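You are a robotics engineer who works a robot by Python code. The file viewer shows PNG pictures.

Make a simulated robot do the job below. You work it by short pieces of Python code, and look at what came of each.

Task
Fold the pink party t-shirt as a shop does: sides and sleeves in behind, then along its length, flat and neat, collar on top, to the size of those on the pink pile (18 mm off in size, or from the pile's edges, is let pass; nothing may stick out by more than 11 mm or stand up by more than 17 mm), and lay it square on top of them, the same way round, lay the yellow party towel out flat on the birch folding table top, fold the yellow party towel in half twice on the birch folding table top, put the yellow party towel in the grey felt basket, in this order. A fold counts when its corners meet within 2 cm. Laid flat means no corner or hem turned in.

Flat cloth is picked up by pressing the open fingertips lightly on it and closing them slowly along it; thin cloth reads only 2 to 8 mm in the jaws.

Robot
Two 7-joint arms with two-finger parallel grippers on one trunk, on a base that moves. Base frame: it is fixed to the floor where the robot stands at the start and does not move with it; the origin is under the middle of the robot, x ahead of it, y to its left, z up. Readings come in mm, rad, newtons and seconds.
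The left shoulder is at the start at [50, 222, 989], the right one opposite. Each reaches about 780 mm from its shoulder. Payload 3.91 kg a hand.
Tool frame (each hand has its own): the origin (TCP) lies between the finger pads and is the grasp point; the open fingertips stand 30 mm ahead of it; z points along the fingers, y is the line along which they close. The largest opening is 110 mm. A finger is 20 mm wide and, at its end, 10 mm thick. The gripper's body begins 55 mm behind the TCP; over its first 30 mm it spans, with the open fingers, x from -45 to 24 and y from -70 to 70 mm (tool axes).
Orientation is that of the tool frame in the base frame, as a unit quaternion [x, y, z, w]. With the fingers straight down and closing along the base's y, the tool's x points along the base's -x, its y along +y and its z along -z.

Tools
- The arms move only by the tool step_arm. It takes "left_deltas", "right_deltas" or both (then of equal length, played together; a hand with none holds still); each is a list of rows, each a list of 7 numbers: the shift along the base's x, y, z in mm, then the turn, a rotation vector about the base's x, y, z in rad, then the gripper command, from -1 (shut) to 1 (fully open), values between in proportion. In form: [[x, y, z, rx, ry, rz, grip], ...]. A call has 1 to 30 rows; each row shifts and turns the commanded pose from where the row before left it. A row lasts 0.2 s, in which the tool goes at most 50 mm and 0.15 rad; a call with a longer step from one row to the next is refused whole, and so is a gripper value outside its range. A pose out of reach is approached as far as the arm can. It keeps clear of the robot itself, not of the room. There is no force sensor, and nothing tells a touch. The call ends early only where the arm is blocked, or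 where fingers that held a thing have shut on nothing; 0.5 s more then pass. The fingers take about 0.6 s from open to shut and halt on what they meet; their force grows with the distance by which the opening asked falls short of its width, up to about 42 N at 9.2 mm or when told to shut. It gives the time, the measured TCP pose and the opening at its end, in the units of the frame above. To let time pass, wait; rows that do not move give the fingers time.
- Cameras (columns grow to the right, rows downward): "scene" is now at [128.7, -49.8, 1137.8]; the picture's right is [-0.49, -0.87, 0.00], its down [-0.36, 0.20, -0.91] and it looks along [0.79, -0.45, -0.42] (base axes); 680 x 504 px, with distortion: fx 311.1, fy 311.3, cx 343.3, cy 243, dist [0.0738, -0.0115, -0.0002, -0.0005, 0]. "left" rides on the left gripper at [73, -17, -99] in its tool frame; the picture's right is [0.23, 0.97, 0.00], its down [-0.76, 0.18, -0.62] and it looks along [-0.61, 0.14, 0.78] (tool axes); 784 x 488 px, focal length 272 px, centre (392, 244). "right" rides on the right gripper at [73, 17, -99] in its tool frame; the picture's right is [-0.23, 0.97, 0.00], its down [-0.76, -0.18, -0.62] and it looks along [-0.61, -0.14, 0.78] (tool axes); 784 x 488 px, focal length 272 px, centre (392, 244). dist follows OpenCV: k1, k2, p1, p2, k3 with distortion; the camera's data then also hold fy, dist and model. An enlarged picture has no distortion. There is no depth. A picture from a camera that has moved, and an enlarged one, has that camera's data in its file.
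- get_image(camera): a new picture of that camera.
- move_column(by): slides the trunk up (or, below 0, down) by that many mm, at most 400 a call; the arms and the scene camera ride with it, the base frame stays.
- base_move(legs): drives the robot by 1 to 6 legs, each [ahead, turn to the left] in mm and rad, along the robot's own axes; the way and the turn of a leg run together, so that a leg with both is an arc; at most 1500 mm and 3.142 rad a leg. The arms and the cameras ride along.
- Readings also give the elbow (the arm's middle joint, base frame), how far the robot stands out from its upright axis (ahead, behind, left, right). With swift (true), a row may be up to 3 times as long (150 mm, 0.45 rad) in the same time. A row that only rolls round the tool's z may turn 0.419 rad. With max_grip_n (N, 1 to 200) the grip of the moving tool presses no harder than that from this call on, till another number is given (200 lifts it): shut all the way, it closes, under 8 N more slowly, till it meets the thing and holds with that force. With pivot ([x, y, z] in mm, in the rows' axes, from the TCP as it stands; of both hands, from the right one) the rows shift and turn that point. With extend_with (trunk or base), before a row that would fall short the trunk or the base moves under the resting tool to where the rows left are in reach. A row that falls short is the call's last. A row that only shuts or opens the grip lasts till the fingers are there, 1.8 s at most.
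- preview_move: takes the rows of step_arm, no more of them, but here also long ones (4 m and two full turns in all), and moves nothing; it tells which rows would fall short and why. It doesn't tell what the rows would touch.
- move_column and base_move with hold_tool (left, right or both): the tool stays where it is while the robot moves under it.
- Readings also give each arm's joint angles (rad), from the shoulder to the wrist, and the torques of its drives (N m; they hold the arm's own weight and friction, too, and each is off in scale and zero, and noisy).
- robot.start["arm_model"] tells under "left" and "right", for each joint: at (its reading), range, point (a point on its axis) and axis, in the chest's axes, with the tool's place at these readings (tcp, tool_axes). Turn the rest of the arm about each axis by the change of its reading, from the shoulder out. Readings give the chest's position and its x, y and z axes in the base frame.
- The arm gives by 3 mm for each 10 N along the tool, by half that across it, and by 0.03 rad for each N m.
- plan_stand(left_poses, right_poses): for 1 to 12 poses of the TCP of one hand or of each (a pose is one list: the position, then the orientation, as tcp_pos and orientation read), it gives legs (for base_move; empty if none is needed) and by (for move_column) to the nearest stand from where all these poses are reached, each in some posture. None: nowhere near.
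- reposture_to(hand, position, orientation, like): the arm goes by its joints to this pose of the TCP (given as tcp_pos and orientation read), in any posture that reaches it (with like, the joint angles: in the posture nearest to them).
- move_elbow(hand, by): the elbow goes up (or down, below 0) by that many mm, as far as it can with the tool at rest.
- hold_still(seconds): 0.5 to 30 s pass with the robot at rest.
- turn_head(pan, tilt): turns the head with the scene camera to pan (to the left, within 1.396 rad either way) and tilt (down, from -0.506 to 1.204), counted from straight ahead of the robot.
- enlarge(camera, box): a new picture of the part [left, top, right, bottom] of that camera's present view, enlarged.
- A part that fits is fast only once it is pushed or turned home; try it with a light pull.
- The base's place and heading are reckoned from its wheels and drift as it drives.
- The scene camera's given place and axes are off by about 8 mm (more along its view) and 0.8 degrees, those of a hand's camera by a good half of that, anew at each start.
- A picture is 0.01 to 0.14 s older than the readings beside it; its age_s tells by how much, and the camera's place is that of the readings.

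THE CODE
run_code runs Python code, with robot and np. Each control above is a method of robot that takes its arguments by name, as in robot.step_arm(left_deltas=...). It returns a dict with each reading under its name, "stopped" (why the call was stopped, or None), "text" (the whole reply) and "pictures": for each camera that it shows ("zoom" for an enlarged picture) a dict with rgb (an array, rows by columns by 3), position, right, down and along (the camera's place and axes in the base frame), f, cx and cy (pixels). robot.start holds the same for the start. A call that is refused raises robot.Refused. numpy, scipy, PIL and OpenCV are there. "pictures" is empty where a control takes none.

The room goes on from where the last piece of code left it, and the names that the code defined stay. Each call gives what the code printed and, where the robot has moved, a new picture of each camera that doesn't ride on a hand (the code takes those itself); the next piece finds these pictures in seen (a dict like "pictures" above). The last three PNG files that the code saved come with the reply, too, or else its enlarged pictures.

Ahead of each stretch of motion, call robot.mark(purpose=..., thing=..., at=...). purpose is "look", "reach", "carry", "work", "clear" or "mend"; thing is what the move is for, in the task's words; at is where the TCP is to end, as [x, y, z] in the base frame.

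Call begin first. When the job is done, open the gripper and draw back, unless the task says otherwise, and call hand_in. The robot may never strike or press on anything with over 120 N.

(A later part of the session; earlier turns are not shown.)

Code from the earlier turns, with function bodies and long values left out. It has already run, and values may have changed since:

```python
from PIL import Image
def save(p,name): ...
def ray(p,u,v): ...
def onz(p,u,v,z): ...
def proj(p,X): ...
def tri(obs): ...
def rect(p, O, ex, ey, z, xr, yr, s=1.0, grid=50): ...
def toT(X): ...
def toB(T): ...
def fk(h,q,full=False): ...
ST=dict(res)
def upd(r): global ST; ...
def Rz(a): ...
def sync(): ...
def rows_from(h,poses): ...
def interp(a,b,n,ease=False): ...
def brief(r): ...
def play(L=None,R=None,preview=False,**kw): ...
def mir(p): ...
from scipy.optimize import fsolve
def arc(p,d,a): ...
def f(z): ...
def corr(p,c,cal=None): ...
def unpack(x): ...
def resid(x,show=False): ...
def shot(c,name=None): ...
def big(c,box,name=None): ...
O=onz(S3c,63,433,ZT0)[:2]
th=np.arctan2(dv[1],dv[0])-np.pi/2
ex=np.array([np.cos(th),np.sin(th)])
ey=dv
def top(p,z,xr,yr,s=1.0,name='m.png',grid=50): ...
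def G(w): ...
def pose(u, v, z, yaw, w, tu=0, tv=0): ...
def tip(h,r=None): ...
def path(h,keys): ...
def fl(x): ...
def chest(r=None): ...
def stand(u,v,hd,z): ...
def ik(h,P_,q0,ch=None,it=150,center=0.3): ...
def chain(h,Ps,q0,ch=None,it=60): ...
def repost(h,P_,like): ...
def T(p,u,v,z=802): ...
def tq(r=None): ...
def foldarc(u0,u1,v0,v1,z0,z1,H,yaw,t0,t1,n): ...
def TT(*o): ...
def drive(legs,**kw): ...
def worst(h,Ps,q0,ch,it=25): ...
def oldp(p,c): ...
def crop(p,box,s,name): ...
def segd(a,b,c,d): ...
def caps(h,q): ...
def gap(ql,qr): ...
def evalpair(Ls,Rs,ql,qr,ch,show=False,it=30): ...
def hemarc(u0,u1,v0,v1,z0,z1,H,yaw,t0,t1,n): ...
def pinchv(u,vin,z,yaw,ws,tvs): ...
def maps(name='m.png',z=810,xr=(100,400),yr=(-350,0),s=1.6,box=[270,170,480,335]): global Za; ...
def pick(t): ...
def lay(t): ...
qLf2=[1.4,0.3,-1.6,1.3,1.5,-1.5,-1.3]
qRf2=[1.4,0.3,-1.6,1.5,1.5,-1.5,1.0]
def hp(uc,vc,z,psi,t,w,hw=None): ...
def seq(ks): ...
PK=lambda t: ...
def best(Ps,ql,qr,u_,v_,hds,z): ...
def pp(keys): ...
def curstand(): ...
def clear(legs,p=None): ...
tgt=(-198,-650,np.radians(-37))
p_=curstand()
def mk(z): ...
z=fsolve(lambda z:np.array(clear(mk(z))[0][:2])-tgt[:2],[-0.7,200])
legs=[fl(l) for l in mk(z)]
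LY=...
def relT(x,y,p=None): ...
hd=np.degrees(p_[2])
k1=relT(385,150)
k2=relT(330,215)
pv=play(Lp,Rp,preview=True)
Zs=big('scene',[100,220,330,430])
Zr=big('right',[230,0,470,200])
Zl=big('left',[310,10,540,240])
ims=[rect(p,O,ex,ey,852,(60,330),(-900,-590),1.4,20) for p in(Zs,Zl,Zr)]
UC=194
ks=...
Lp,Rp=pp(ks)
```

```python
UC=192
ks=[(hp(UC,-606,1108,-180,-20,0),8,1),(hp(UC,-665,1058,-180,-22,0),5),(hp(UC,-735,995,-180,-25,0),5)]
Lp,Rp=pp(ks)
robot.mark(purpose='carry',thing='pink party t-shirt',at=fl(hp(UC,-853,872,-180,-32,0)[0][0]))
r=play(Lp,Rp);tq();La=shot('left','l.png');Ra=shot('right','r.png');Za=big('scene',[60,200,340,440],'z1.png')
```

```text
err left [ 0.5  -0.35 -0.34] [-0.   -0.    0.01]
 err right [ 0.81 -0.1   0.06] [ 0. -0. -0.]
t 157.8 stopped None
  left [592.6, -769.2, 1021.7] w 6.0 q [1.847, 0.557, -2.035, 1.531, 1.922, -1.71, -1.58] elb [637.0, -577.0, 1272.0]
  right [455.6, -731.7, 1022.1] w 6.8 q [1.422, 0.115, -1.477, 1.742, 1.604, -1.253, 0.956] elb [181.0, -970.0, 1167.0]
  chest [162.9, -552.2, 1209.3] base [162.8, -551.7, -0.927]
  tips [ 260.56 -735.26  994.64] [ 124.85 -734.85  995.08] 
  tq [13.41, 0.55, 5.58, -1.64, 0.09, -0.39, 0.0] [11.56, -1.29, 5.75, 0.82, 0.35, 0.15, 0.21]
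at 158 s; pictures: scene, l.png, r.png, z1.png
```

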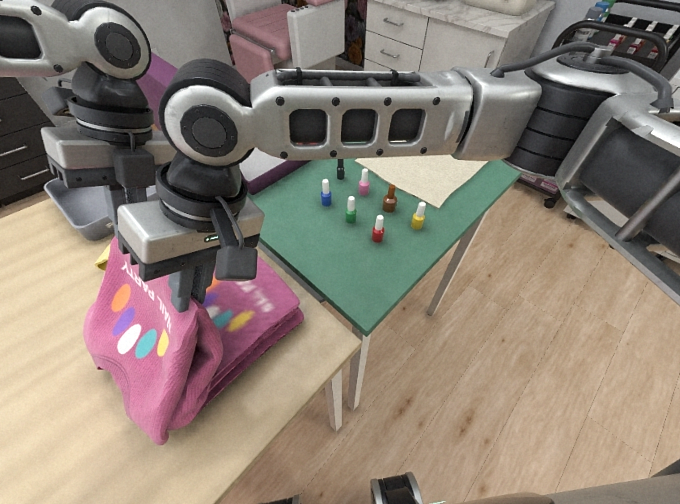

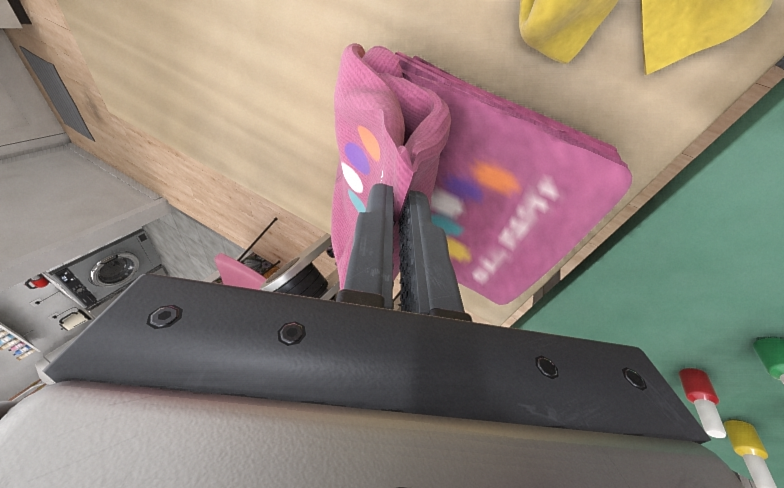

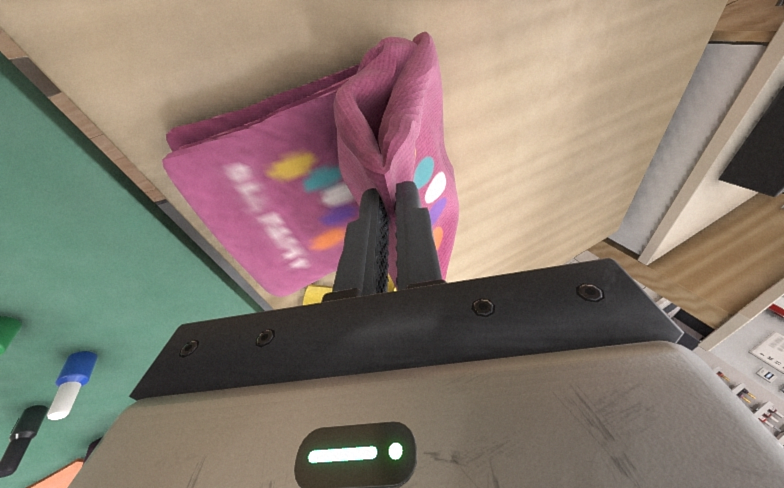

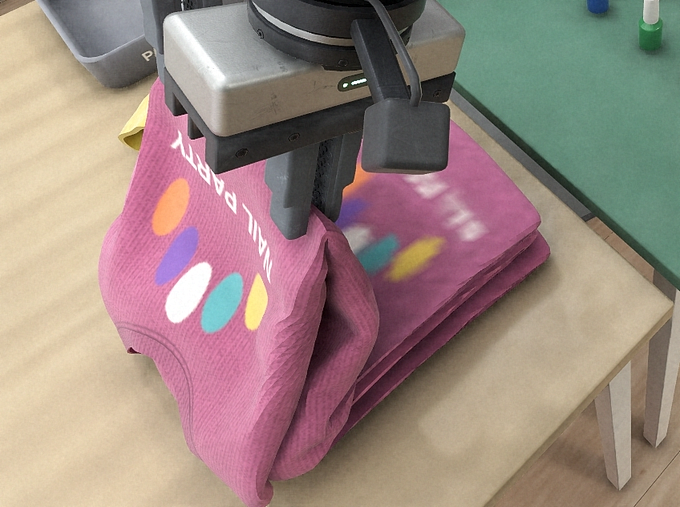

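```python
Zr=big('right',[280,10,520,220],'r.png');Zl=big('left',[280,10,520,220],'l.png');Za=big('scene',[70,270,270,460],'z1.png')
```

```text
at 158 s; pictures: r.png, l.png, z1.png
```

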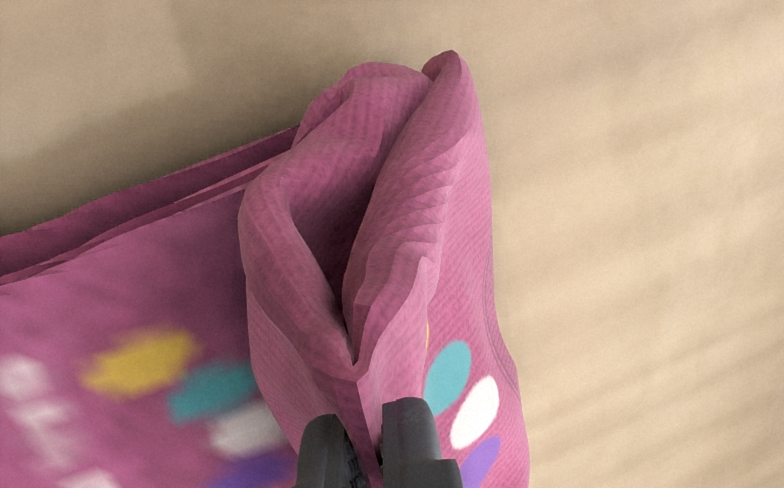

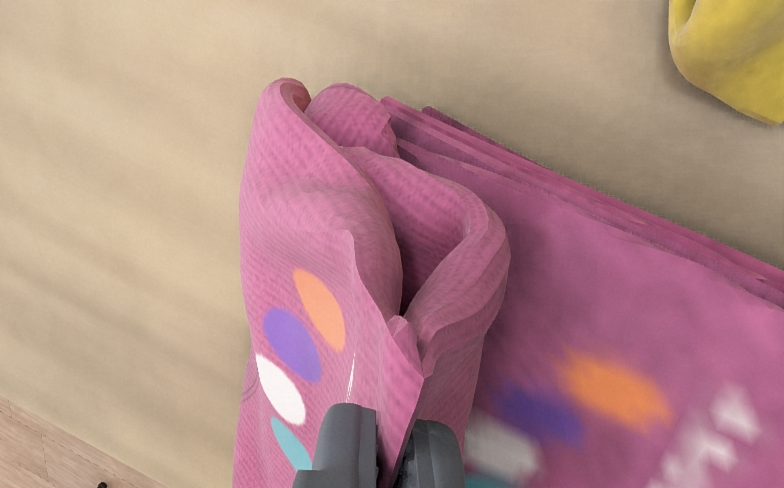

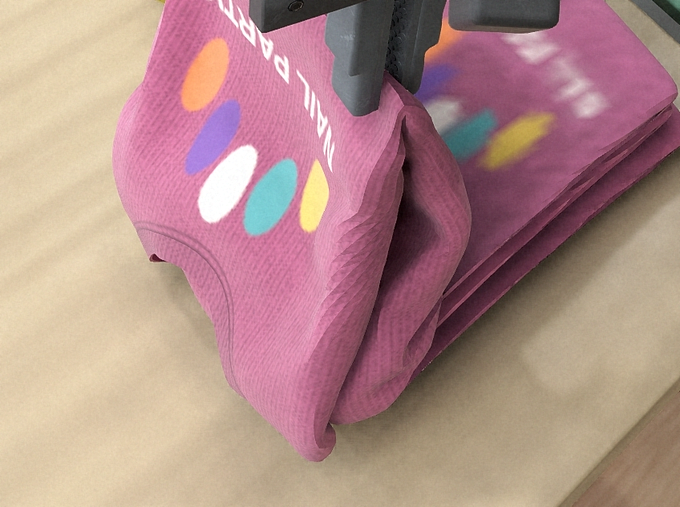

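```python
ks=[(hp(UC,-772,1018,-180,-28,0),5),(hp(UC,-815,970,-180,-32,0),4),(hp(UC,-840,915,-180,-35,0),4)]
Lp,Rp=pp(ks)
pv=play(Lp,Rp,preview=True)
if 'every row' in pv['text']:
    r=play(Lp,Rp);tq();La=shot('left','l.png');Ra=shot('right','r.png');Za=big('scene',[80,220,340,440],'z1.png')
```

```text
every row is in reach
 err left [ 1.07  0.73 -0.24] [-0.  0.  0.]
 err right [ 0.78  0.39 -0.14] [-0.01  0.    0.  ]
t 161.1 stopped None
  left [564.5, -873.8, 939.2] w 6.0 q [1.513, -0.019, -2.065, 0.646, 1.878, -1.847, -1.827] elb [530.0, -710.0, 1183.0]
  right [426.9, -836.9, 939.3] w 6.8 q [1.18, 0.391, -1.438, 1.604, 1.703, -1.176, 0.459] elb [97.0, -993.0, 1104.0]
  chest [162.9, -552.1, 1209.4] base [162.8, -551.7, -0.927]
  tips [ 260.78 -839.09  914.71] [ 124.65 -839.53  914.78] 
  tq [16.17, 0.83, 2.98, -2.05, -0.03, -0.5, 0.0] [12.39, -0.48, 5.53, 2.18, 0.5, 0.18, 0.16]
at 161 s; pictures: scene, l.png, r.png, z1.png
```

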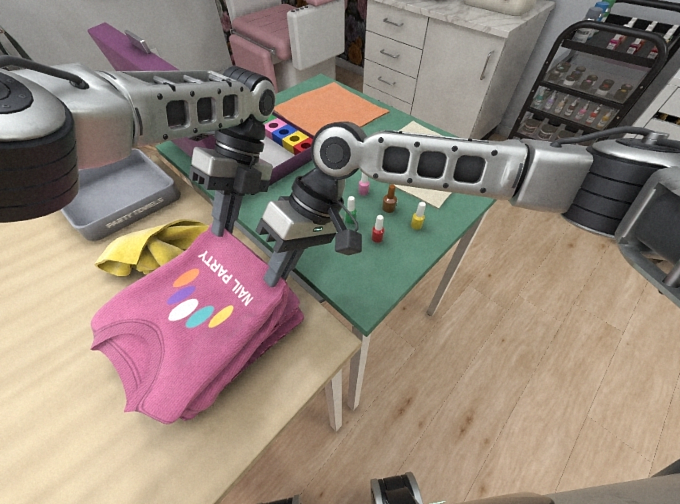

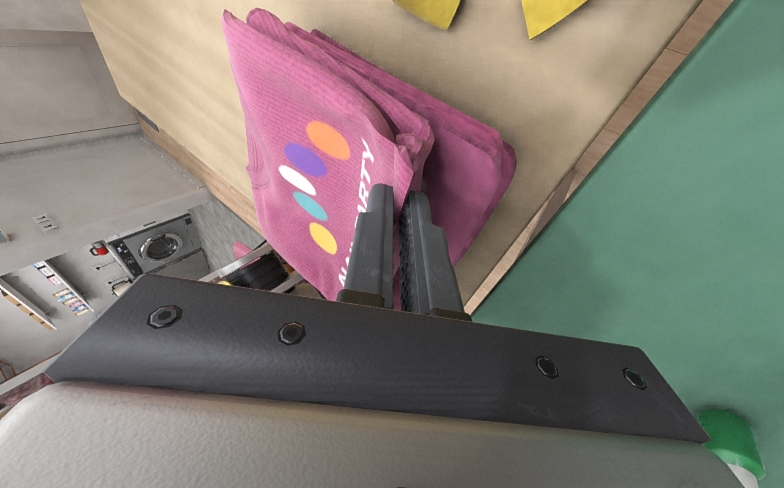

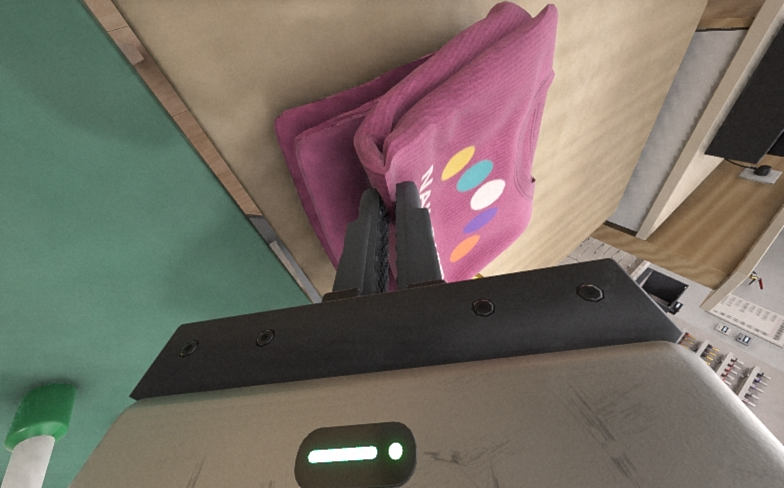

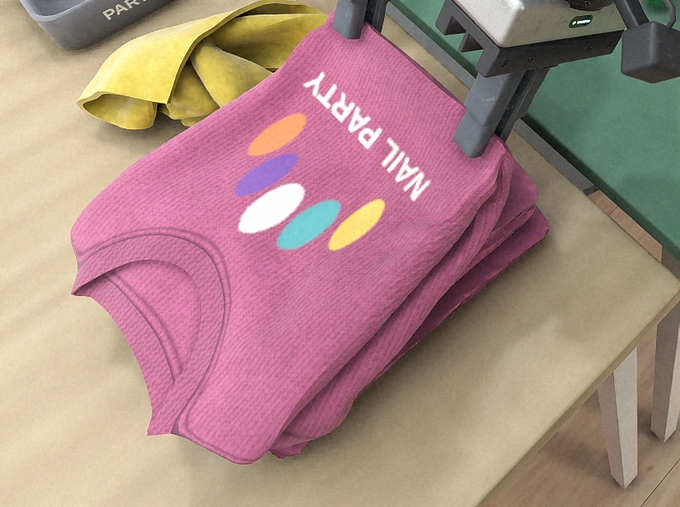

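```python
Zr=big('right',[330,0,610,220],'r.png');Zl=big('left',[170,0,450,220],'l.png')
print('neckF',TT((Za,71,293),(Ra,534,180)),'neckN',TT((Za,147,435),(Ra,553,71)))
print('shN',TT((Za,248,463),(Ra,555,6)),'shF',TT((Za,72,232),(La,224,10)))
print('white',TT((Za,273,208),(La,297,180),(Ra,488,194)),'yellow',TT((Za,356,224),(La,323,238),(Ra,458,163)),'orange',TT((Za,277,135),(La,329,141),(Ra,465,248)))
ims=[rect(p,O,ex,ey,862,(60,330),(-900,-570),1.3,20) for p in(Za,La,Ra)]
Image.fromarray(np.hstack(ims)).save('m.png')
```

```text
neckF (array([ 261.4, -607. ,  857.1]), [0.8, 0.8]) neckN (array([ 141.1, -604.8,  858.8]), [1.8, 1.8])
shN (array([  83.7, -639.2,  870.7]), [0.5, 0.5]) shF (array([ 295.5, -625.3,  867.1]), [1.4, 1.4])
white (array([ 202. , -725.3,  883.4]), [1.0, 0.8, 0.3]) yellow (array([ 154.2, -757.1,  880.7]), [0.2, 0.1, 0.2]) orange (array([ 252.1, -756.6,  881.4]), [0.3, 0.3, 0.5])
at 161 s; pictures: r.png, l.png, m.png
```

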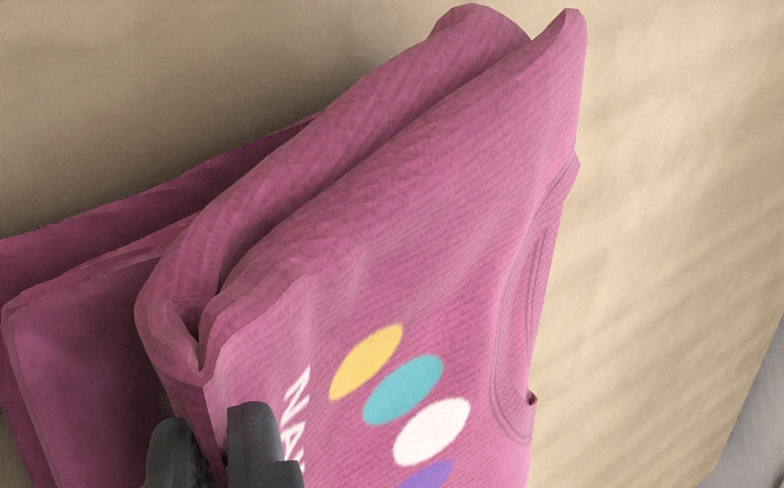

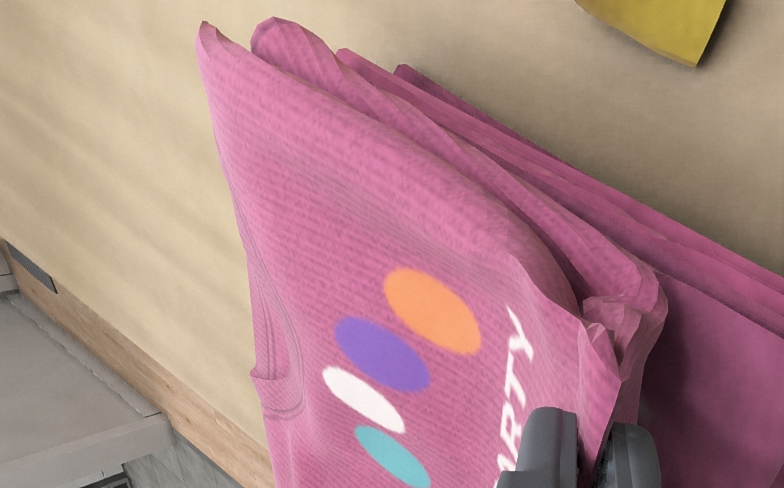

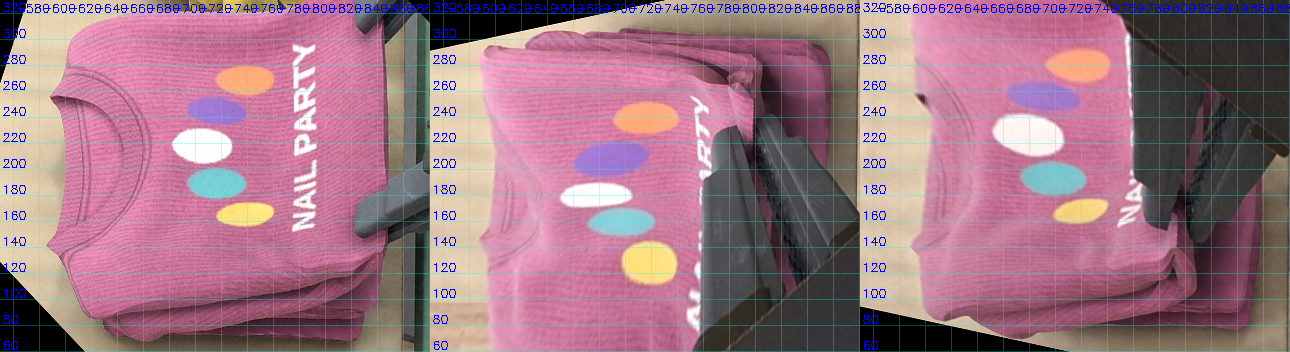

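```python
print('hem near corner',TT((Za,288,456),(Zr,470,6)))
ks=[(hp(195,-852,895,-179.5,-35,0),3),(hp(195,-859,874,-179.5,-35,0),4)]
Lp,Rp=pp(ks)
pv=play(Lp,Rp,preview=True)
if 'every row' in pv['text']:
    r=play(Lp,Rp);tq();La=shot('left','l.png');Ra=shot('right','r.png');Za=big('scene',[80,220,340,440],'z1.png')
```

```text
hem near corner (array([  80.1, -651.3,  837.7]), [4.2, 4.2])
left hand would fall short: row 5, 6, 7 (row 5: the arm is stretched; short by 4.0 mm and 0.0 rad; the last pose is in reach with the trunk moved by -50.0 mm; with extend_with the robot looks for a place from which the rows are in reach)
at 161 s; pictures: scene
```

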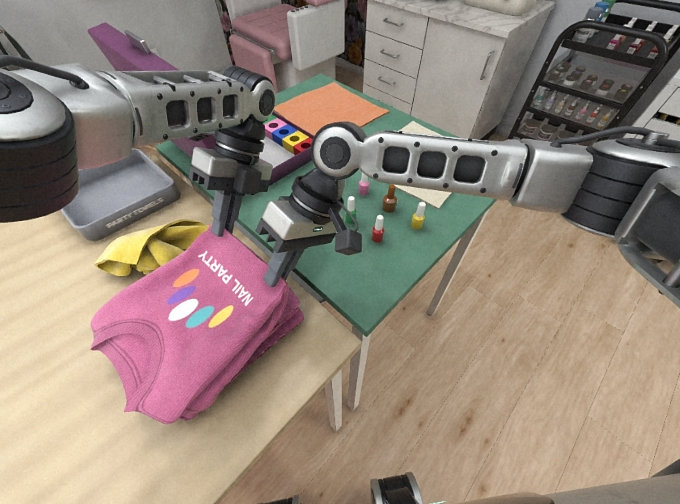

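```python
c,A=chest()
Ps=seq([(195,-852,895,-179.5,-34,0),(195,-859,874,-179.5,-34,0),(195,-862,884,-179.5,-34,24),(195,-880,910,-179.5,-28,24)])
for dz in(-30,-50,-70): print(dz,evalpair(*Ps,ST['left_joint angles'],ST['right_joint angles'],(c+[0,0,dz],A)))
r=upd(robot.move_column(by=-50,hold_tool='both'));brief(r);sync()
ks=[(hp(195,-852,895,-179.5,-34,0),3),(hp(195,-859,874,-179.5,-34,0),4)]
Lp,Rp=pp(ks)
pv=play(Lp,Rp,preview=True)
if 'every row' in pv['text']:
    r=play(Lp,Rp);tq();La=shot('left','l.png');Ra=shot('right','r.png');Za=big('scene',[60,180,340,420],'z1.png')
```

```text
-30 err 0 margin 0.08 L6@2 gap 67
-50 err 0 margin 0.07 L6@2 gap 67
-70 err 0 margin 0.05 L6@2 gap 67
t 162.5 stopped None
  left [564.7, -874.3, 939.9] w 6.0 q [1.628, 0.012, -2.07, 0.731, 1.946, -1.909, -1.803] elb [538.0, -705.0, 1166.0]
  right [426.7, -836.9, 940.1] w 6.8 q [1.276, 0.401, -1.403, 1.653, 1.777, -1.234, 0.525] elb [99.0, -1001.0, 1080.0]
  chest [162.7, -552.2, 1158.8] base [162.8, -551.7, -0.927]
every row is in reach
 err left [-0.96  0.08  1.27] [-0.   -0.   -0.01]
 err right [ 0.47 -0.27  1.07] [ 0. -0. -0.]
t 164.3 stopped None
  left [560.8, -892.6, 900.0] w 6.2 q [1.494, -0.126, -2.08, 0.442, 1.883, -1.885, -1.92] elb [502.0, -725.0, 1127.0]
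  right [424.6, -856.9, 899.8] w 7.2 q [1.21, 0.412, -1.424, 1.576, 1.742, -1.213, 0.408] elb [93.0, -997.0, 1063.0]
  chest [162.6, -552.0, 1158.9] base [162.8, -551.7, -0.927]
  tips [ 262.18 -858.56  875.26] [ 127.63 -859.68  875.11] 
  tq [13.89, 0.83, 1.92, -1.93, -0.04, -0.26, 0.04] [10.7, -0.33, 4.12, 0.82, 0.22, -0.07, 0.07]
at 164 s; pictures: scene, l.png, r.png, z1.png
```

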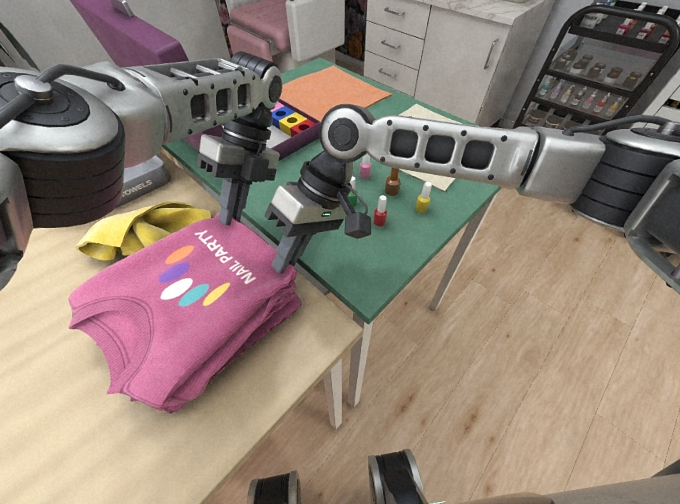

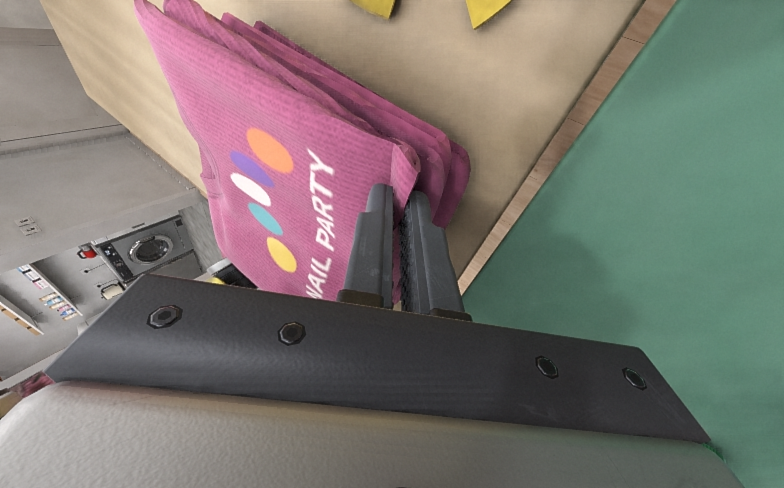

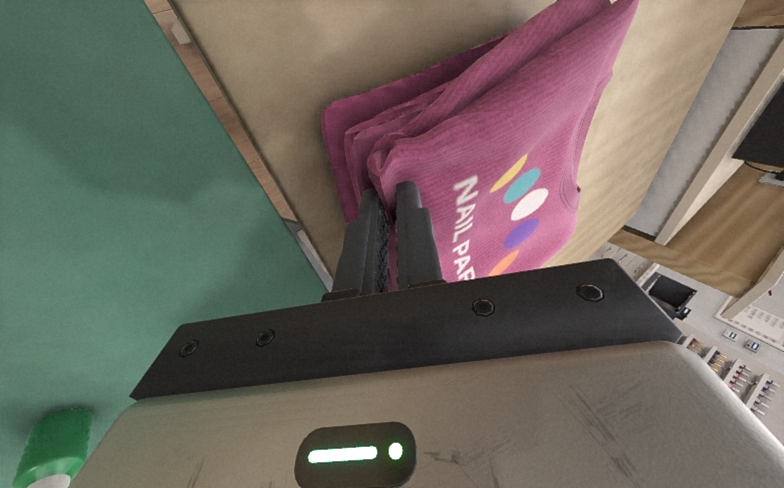

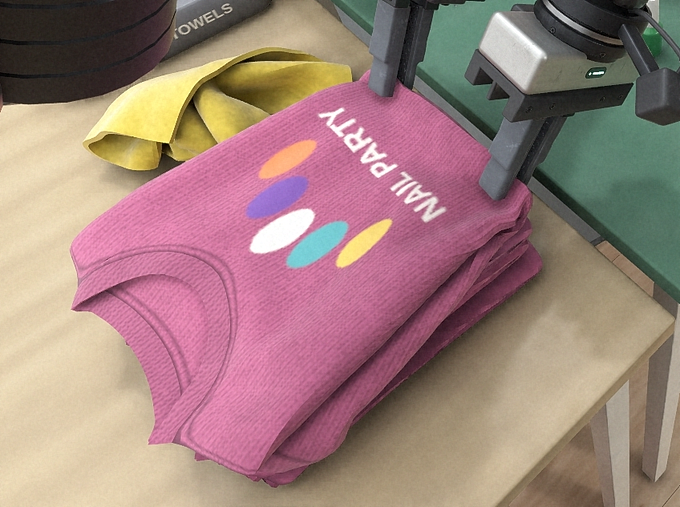

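```python
print('neckF',TT((Za,71,310),(Ra,580,187)),'neckN',TT((Za,148,444),(Ra,612,77)))
print('white',TT((Za,282,231),(La,251,188),(Ra,529,204)),'yellow',TT((Za,364,243),(La,282,254),(Ra,509,173)))
print('shN',T(Za,256,477,868),'shF',T(Za,70,252,868),'hemN',T(Za,275,487,850))
ims=[rect(p,O,ex,ey,868,(60,330),(-900,-570),1.3,20) for p in(Za,La,Ra)]
Image.fromarray(np.hstack(ims)).save('m.png');top(Za,866,(50,350),(-910,-580),2.5,'m2.png',20);
```

```text
neckF (array([ 260.5, -614.9,  865.2]), [0.3, 0.3]) neckN (array([ 145.8, -614.6,  863.4]), [0.8, 0.8])
white (array([ 204.7, -735.5,  878.7]), [0.6, 0.6, 0.2]) yellow (array([ 155.9, -768.7,  880.1]), [0.3, 0.2, 0.3])
shN [  82.21 -649.29  868.  ] shF [ 301.71 -630.37  868.  ] hemN [  78.75 -650.43  850.  ]
at 164 s; pictures: m.png, m2.png
```

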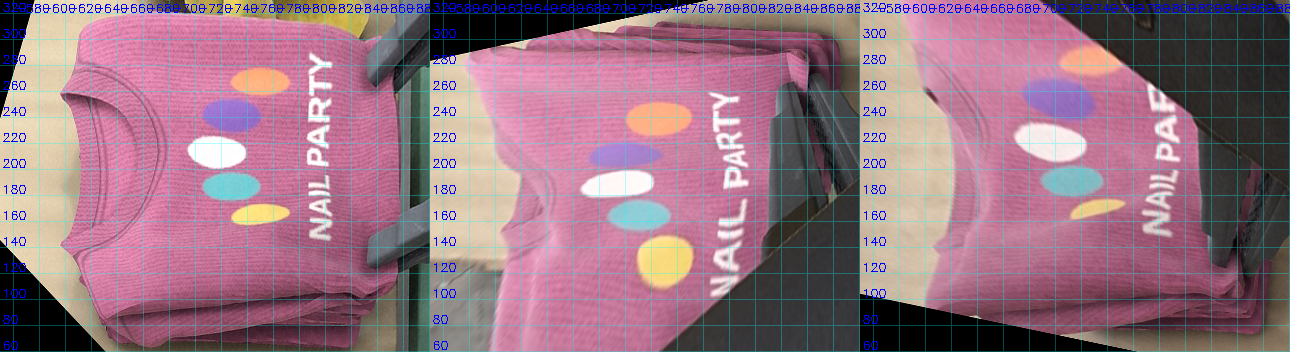

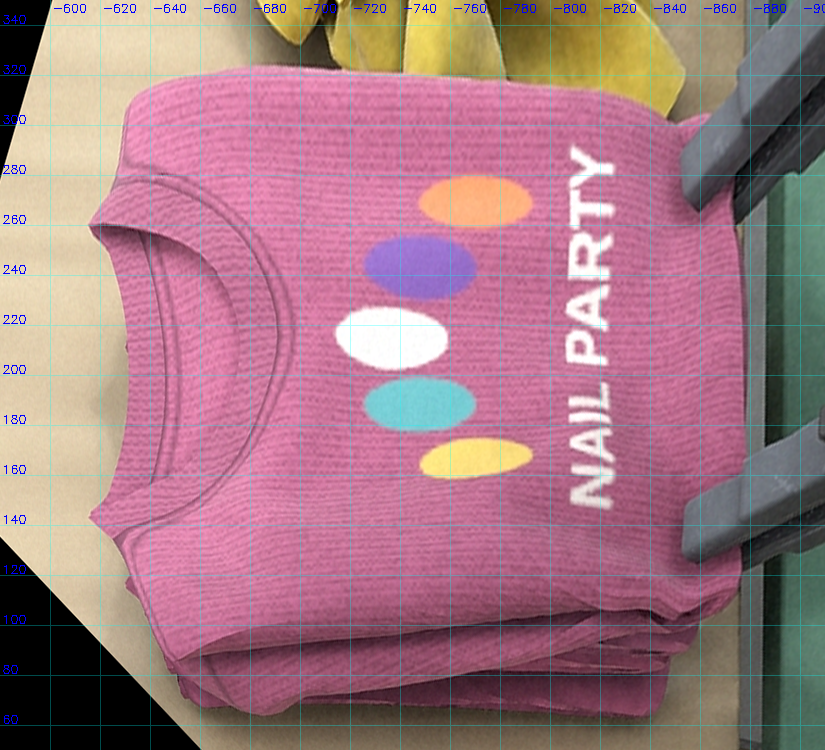

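```python
ks=[(hp(195,-862,874,-179.5,-33,0),2),(hp(195,-861,881,-179.5,-32,26),4),(hp(195,-874,905,-179.5,-26,26),3),(hp(195,-880,960,-179.5,-15,30),3)]
Lp,Rp=pp(ks)
pv=play(Lp,Rp,preview=True)
if 'every row' in pv['text']:
    robot.mark(purpose='clear',thing='pink party t-shirt',at=fl(Lp[-1][0]))
    r=play(Lp,Rp);tq();La=shot('left','l.png');Ra=shot('right','r.png');Za=big('scene',[60,180,340,420],'z1.png')
```

```text
every row is in reach
 err left [-0.74 -0.22 -0.22] [-0. -0.  0.]
 err right [ 0.79 -0.07 -0.52] [0.   0.   0.01]
t 167.2 stopped None
  left [557.8, -904.5, 988.6] w 29.0 q [1.77, 0.183, -1.937, 0.991, 1.981, -1.684, -1.714] elb [574.0, -671.0, 1210.0]
  right [421.7, -868.3, 988.3] w 30.0 q [1.506, 0.354, -1.452, 1.689, 1.665, -1.431, 0.665] elb [119.0, -1005.0, 1143.0]
  chest [162.8, -552.4, 1158.9] base [162.8, -551.7, -0.927]
  tips [ 262.39 -879.86  959.76] [ 127.69 -880.43  959.48] 
  tq [15.85, 0.74, 4.52, -2.07, 0.07, -0.39, 0.01] [13.04, -0.32, 5.93, 0.0, 0.3, 0.12, 0.14]
at 167 s; pictures: scene, l.png, r.png, z1.png
```

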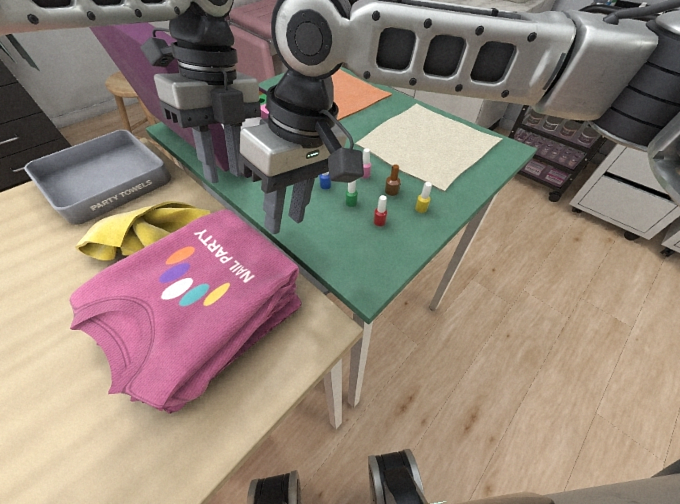

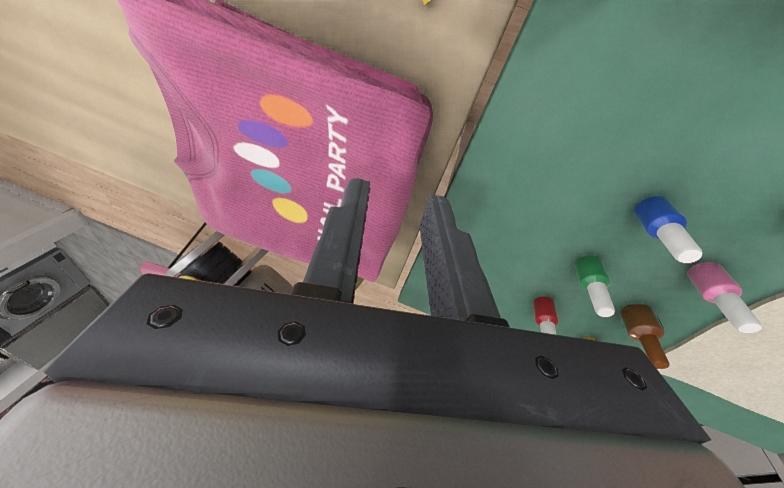

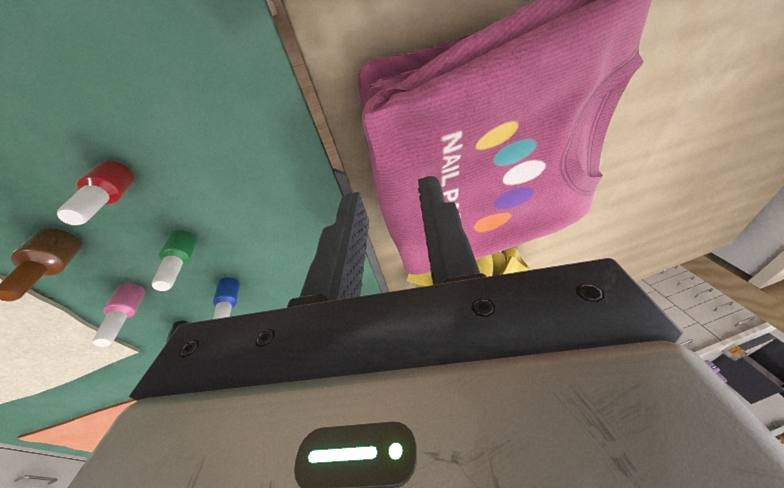

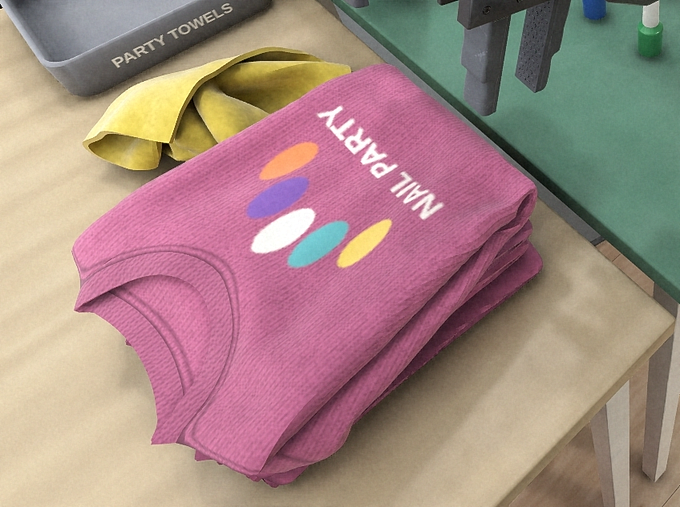

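```python
robot.mark(purpose='reach',thing='pink party t-shirt',at=fl(pose(70,-690,960,90,0)[0]))
drive([[0,0.50]]);tq()
Lp=path('left',[(pose(320,-735,965,225,16),6),(pose(322,-735,965,269.9,16),6)])
Rp=path('right',[(pose(110,-650,965,45,16),6),(pose(68,-620,965,90,16),6)])
print(evalpair(Lp,Rp,ST['left_joint angles'],ST['right_joint angles'],chest(),it=10))
pv=play(Lp,Rp,preview=True)
if 'every row' in pv['text']:
    r=play(Lp,Rp);tq();La=shot('left','l.png');Ra=shot('right','r.png');Za=big('scene',[200,180,520,440],'z1.png')
```

```text
t 169.1 stopped None
  left [680.3, -663.1, 988.5] w 29.0 q [1.768, 0.18, -1.937, 0.986, 1.981, -1.686, -1.716] elb [579.0, -451.9, 1210.0]
  right [543.5, -699.1, 988.2] w 30.0 q [1.504, 0.356, -1.452, 1.695, 1.663, -1.429, 0.668] elb [348.0, -968.0, 1142.0]
  chest [162.8, -552.5, 1158.9] base [162.3, -558.2, -0.404]
  stand [-206.82 -656.83    0.  ] -7.970610791822638
  tips [ 313.98 -617.27  959.7 ] [ 196.74 -684.72  959.4 ] 
  tq [15.35, 0.98, 4.61, -2.31, 0.13, -0.35, 0.01] [11.91, 0.37, 6.08, 0.57, 0.28, 0.16, 0.12]
err 0 margin 0.32 L6@0 gap 44
every row is in reach
 err left [0.19 0.29 0.  ] [-0. -0.  0.]
 err right [ 0.32  0.9  -0.1 ] [-0. -0.  0.]
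t 172.0 stopped None
  left [652.4, -771.8, 995.0] w 16.0 q [1.819, -0.01, -1.969, 0.956, 2.009, -1.403, -0.552] elb [555.0, -503.0, 1225.0]
  right [437.5, -593.7, 994.9] w 15.0 q [1.613, 0.012, -1.515, 1.93, 1.627, -1.611, 0.201] elb [400.0, -879.0, 1173.1]
  chest [162.8, -552.4, 1159.1] base [162.4, -558.1, -0.404]
  tips [ 322.19 -734.66  965.  ] [  68.17 -619.11  964.9 ] 
  tq [15.08, 2.3, 5.0, -2.46, 0.14, -0.12, 0.0] [9.39, 0.62, 5.26, -0.17, 0.14, -0.11, 0.14]
at 172 s; pictures: scene, l.png, r.png, z1.png
```

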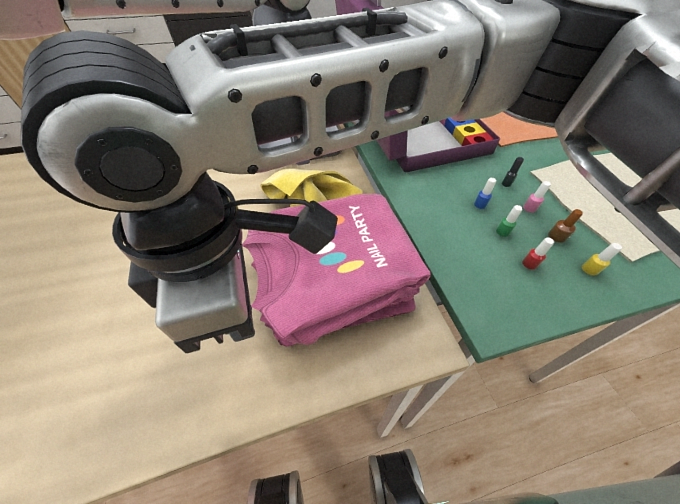

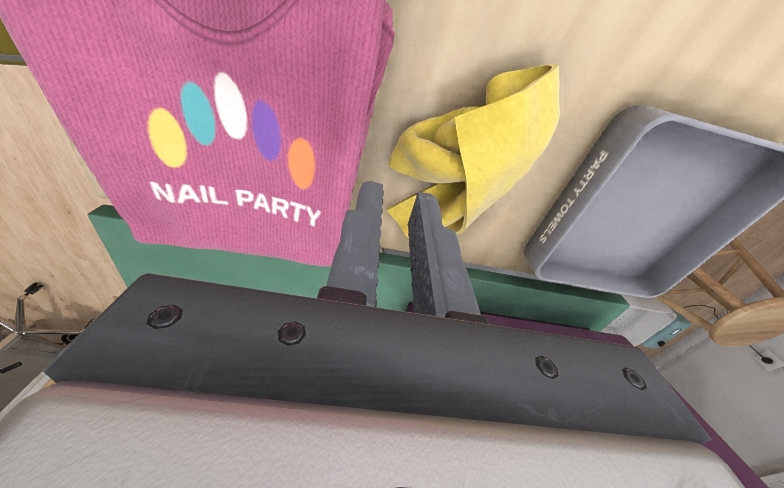

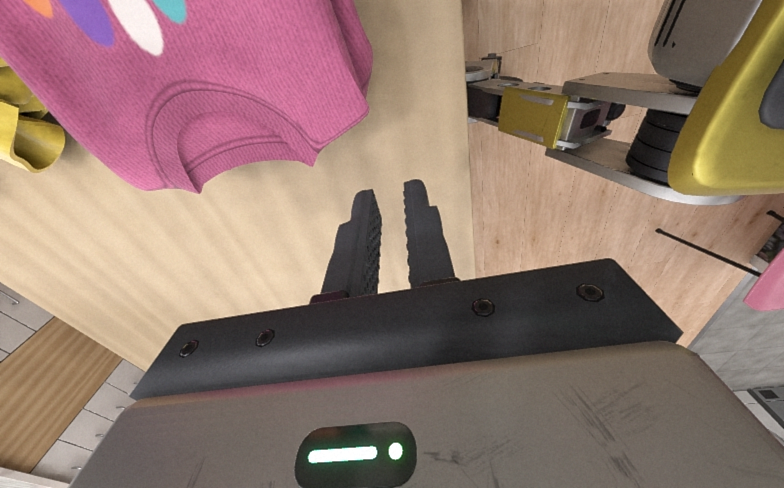

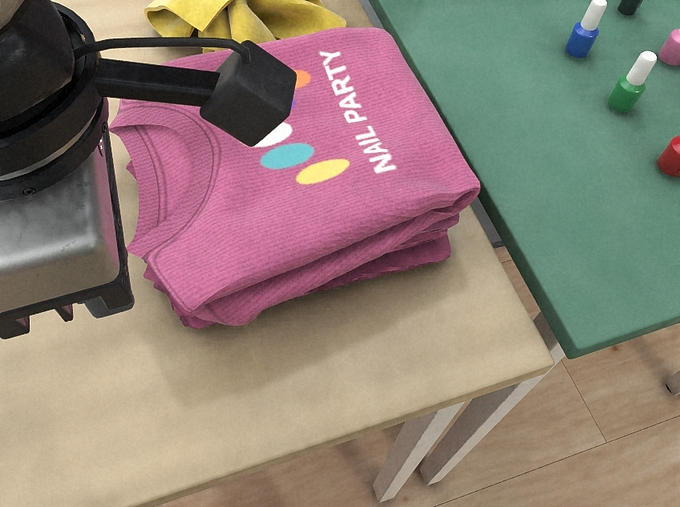

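```python
print(toT(La['position']),toT(Ra['position']))
print('table edge',T(Ra,464,20,800.4),T(Ra,470,250,800.4),T(Za,200,490,800.4),T(Za,553,366,800.4))
ims=[rect(p,O,ex,ey,865,(50,340),(-900,-590),2,20) for p in(La,Ra)]
Image.fromarray(np.hstack(ims)).save('m.png')
top(Za,852,(40,340),(-900,-590),2.5,'m2.png',20)
Zc=big('scene',[250,270,440,370],'z1.png')
```

```text
[ 305.35 -664.47 1088.28] [  50.74 -690.62 1094.11]
table edge [  -7.12 -682.25  800.4 ] [  -0.08 -428.3   800.4 ] [ -10.1  -629.38  800.4 ] [  -7.36 -893.29  800.4 ]
at 172 s; pictures: m.png, m2.png, z1.png
```

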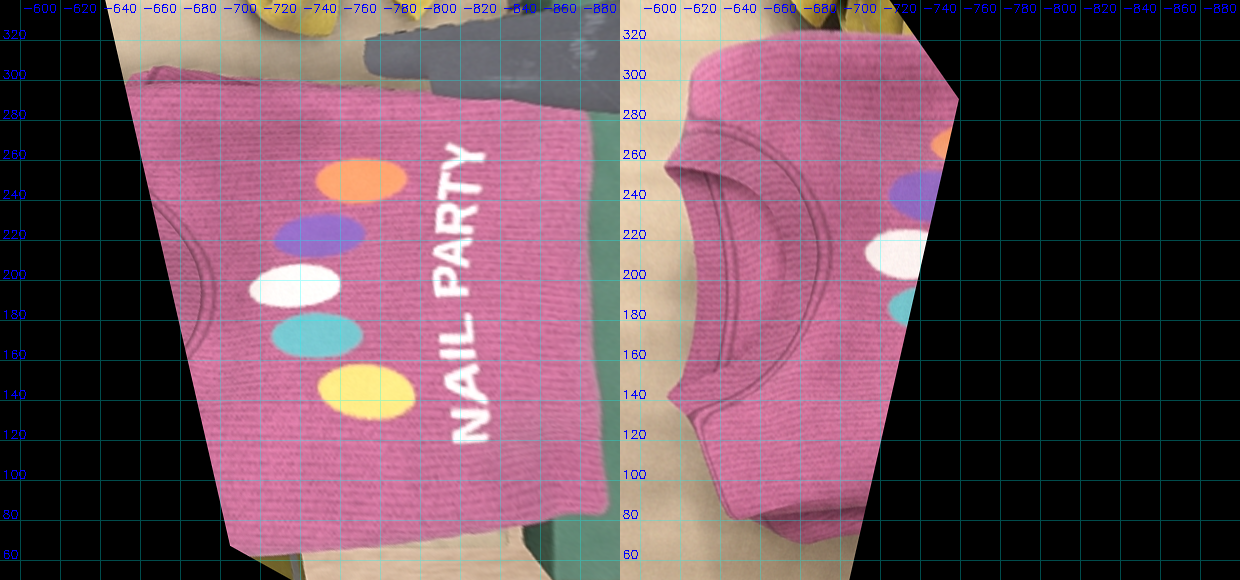

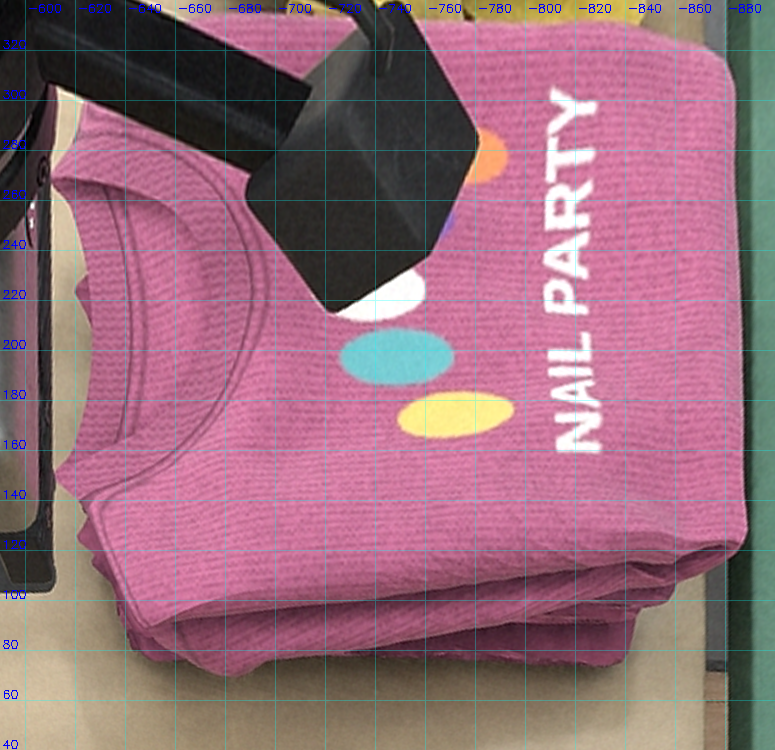

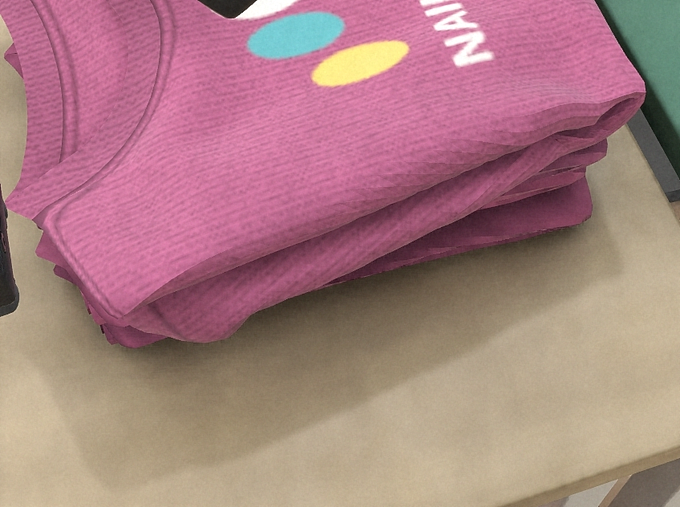

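```python
def nudge(vl,vr,kL,kR):
    L=path('left',[(pose(u+18,vl,z,269.9,16,tu=-10),n) for u,z,n in kL]);R=path('right',[(pose(u-18,vr,z,90,16,tu=10),n) for u,z,n in kR]);return L,R
Lp,Rp=nudge(-678,-684,[(320,880,3),(316,840,3),(294,850,5),(280,857,4),(305,862,2),(312,900,2)],[(56,880,3),(60,834,3),(88,848,5),(103,857,4),(76,862,2),(68,900,2)])
pv=play(Lp,Rp,preview=True)
if 'every row' in pv['text']:
    robot.mark(purpose='work',thing='pink party t-shirt',at=fl(Rp[14][0]))
    r=play(Lp,Rp);tq();La=shot('left','l.png');Ra=shot('right','r.png');Za=big('scene',[200,180,520,440])
    ims=[rect(p,O,ex,ey,865,(50,340),(-900,-590),2,20) for p in(La,Ra)]
    Image.fromarray(np.hstack(ims)).save('m.png');print(toT(La['position']),toT(Ra['position']))
```

```text
every row is in reach
 err left [0.62 0.14 0.36] [-0.  0. -0.]
 err right [-0.12  0.3  -0.04] [-0. -0. -0.]
t 176.3 stopped None
  left [680.5, -720.4, 929.9] w 16.0 q [1.66, 0.07, -1.983, 0.834, 2.049, -1.454, -0.747] elb [571.0, -484.0, 1177.0]
  right [397.9, -650.0, 929.5] w 16.5 q [1.574, 0.188, -1.74, 2.272, 1.299, -1.506, 0.394] elb [378.0, -927.0, 1156.0]
  chest [163.0, -552.4, 1158.6] base [162.4, -558.1, -0.404]
  tips [ 330.53 -677.76  900.36] [  49.93 -683.76  899.98] 
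  tq [16.04, 0.43, 4.6, -2.23, 0.32, -0.23, -0.05] [8.83, 0.38, 4.58, 0.6, 0.07, -0.28, 0.07]
[ 335.58 -607.25 1025.08] [  10.1  -755.27 1024.23]
at 176 s; pictures: scene, l.png, r.png, m.png
```

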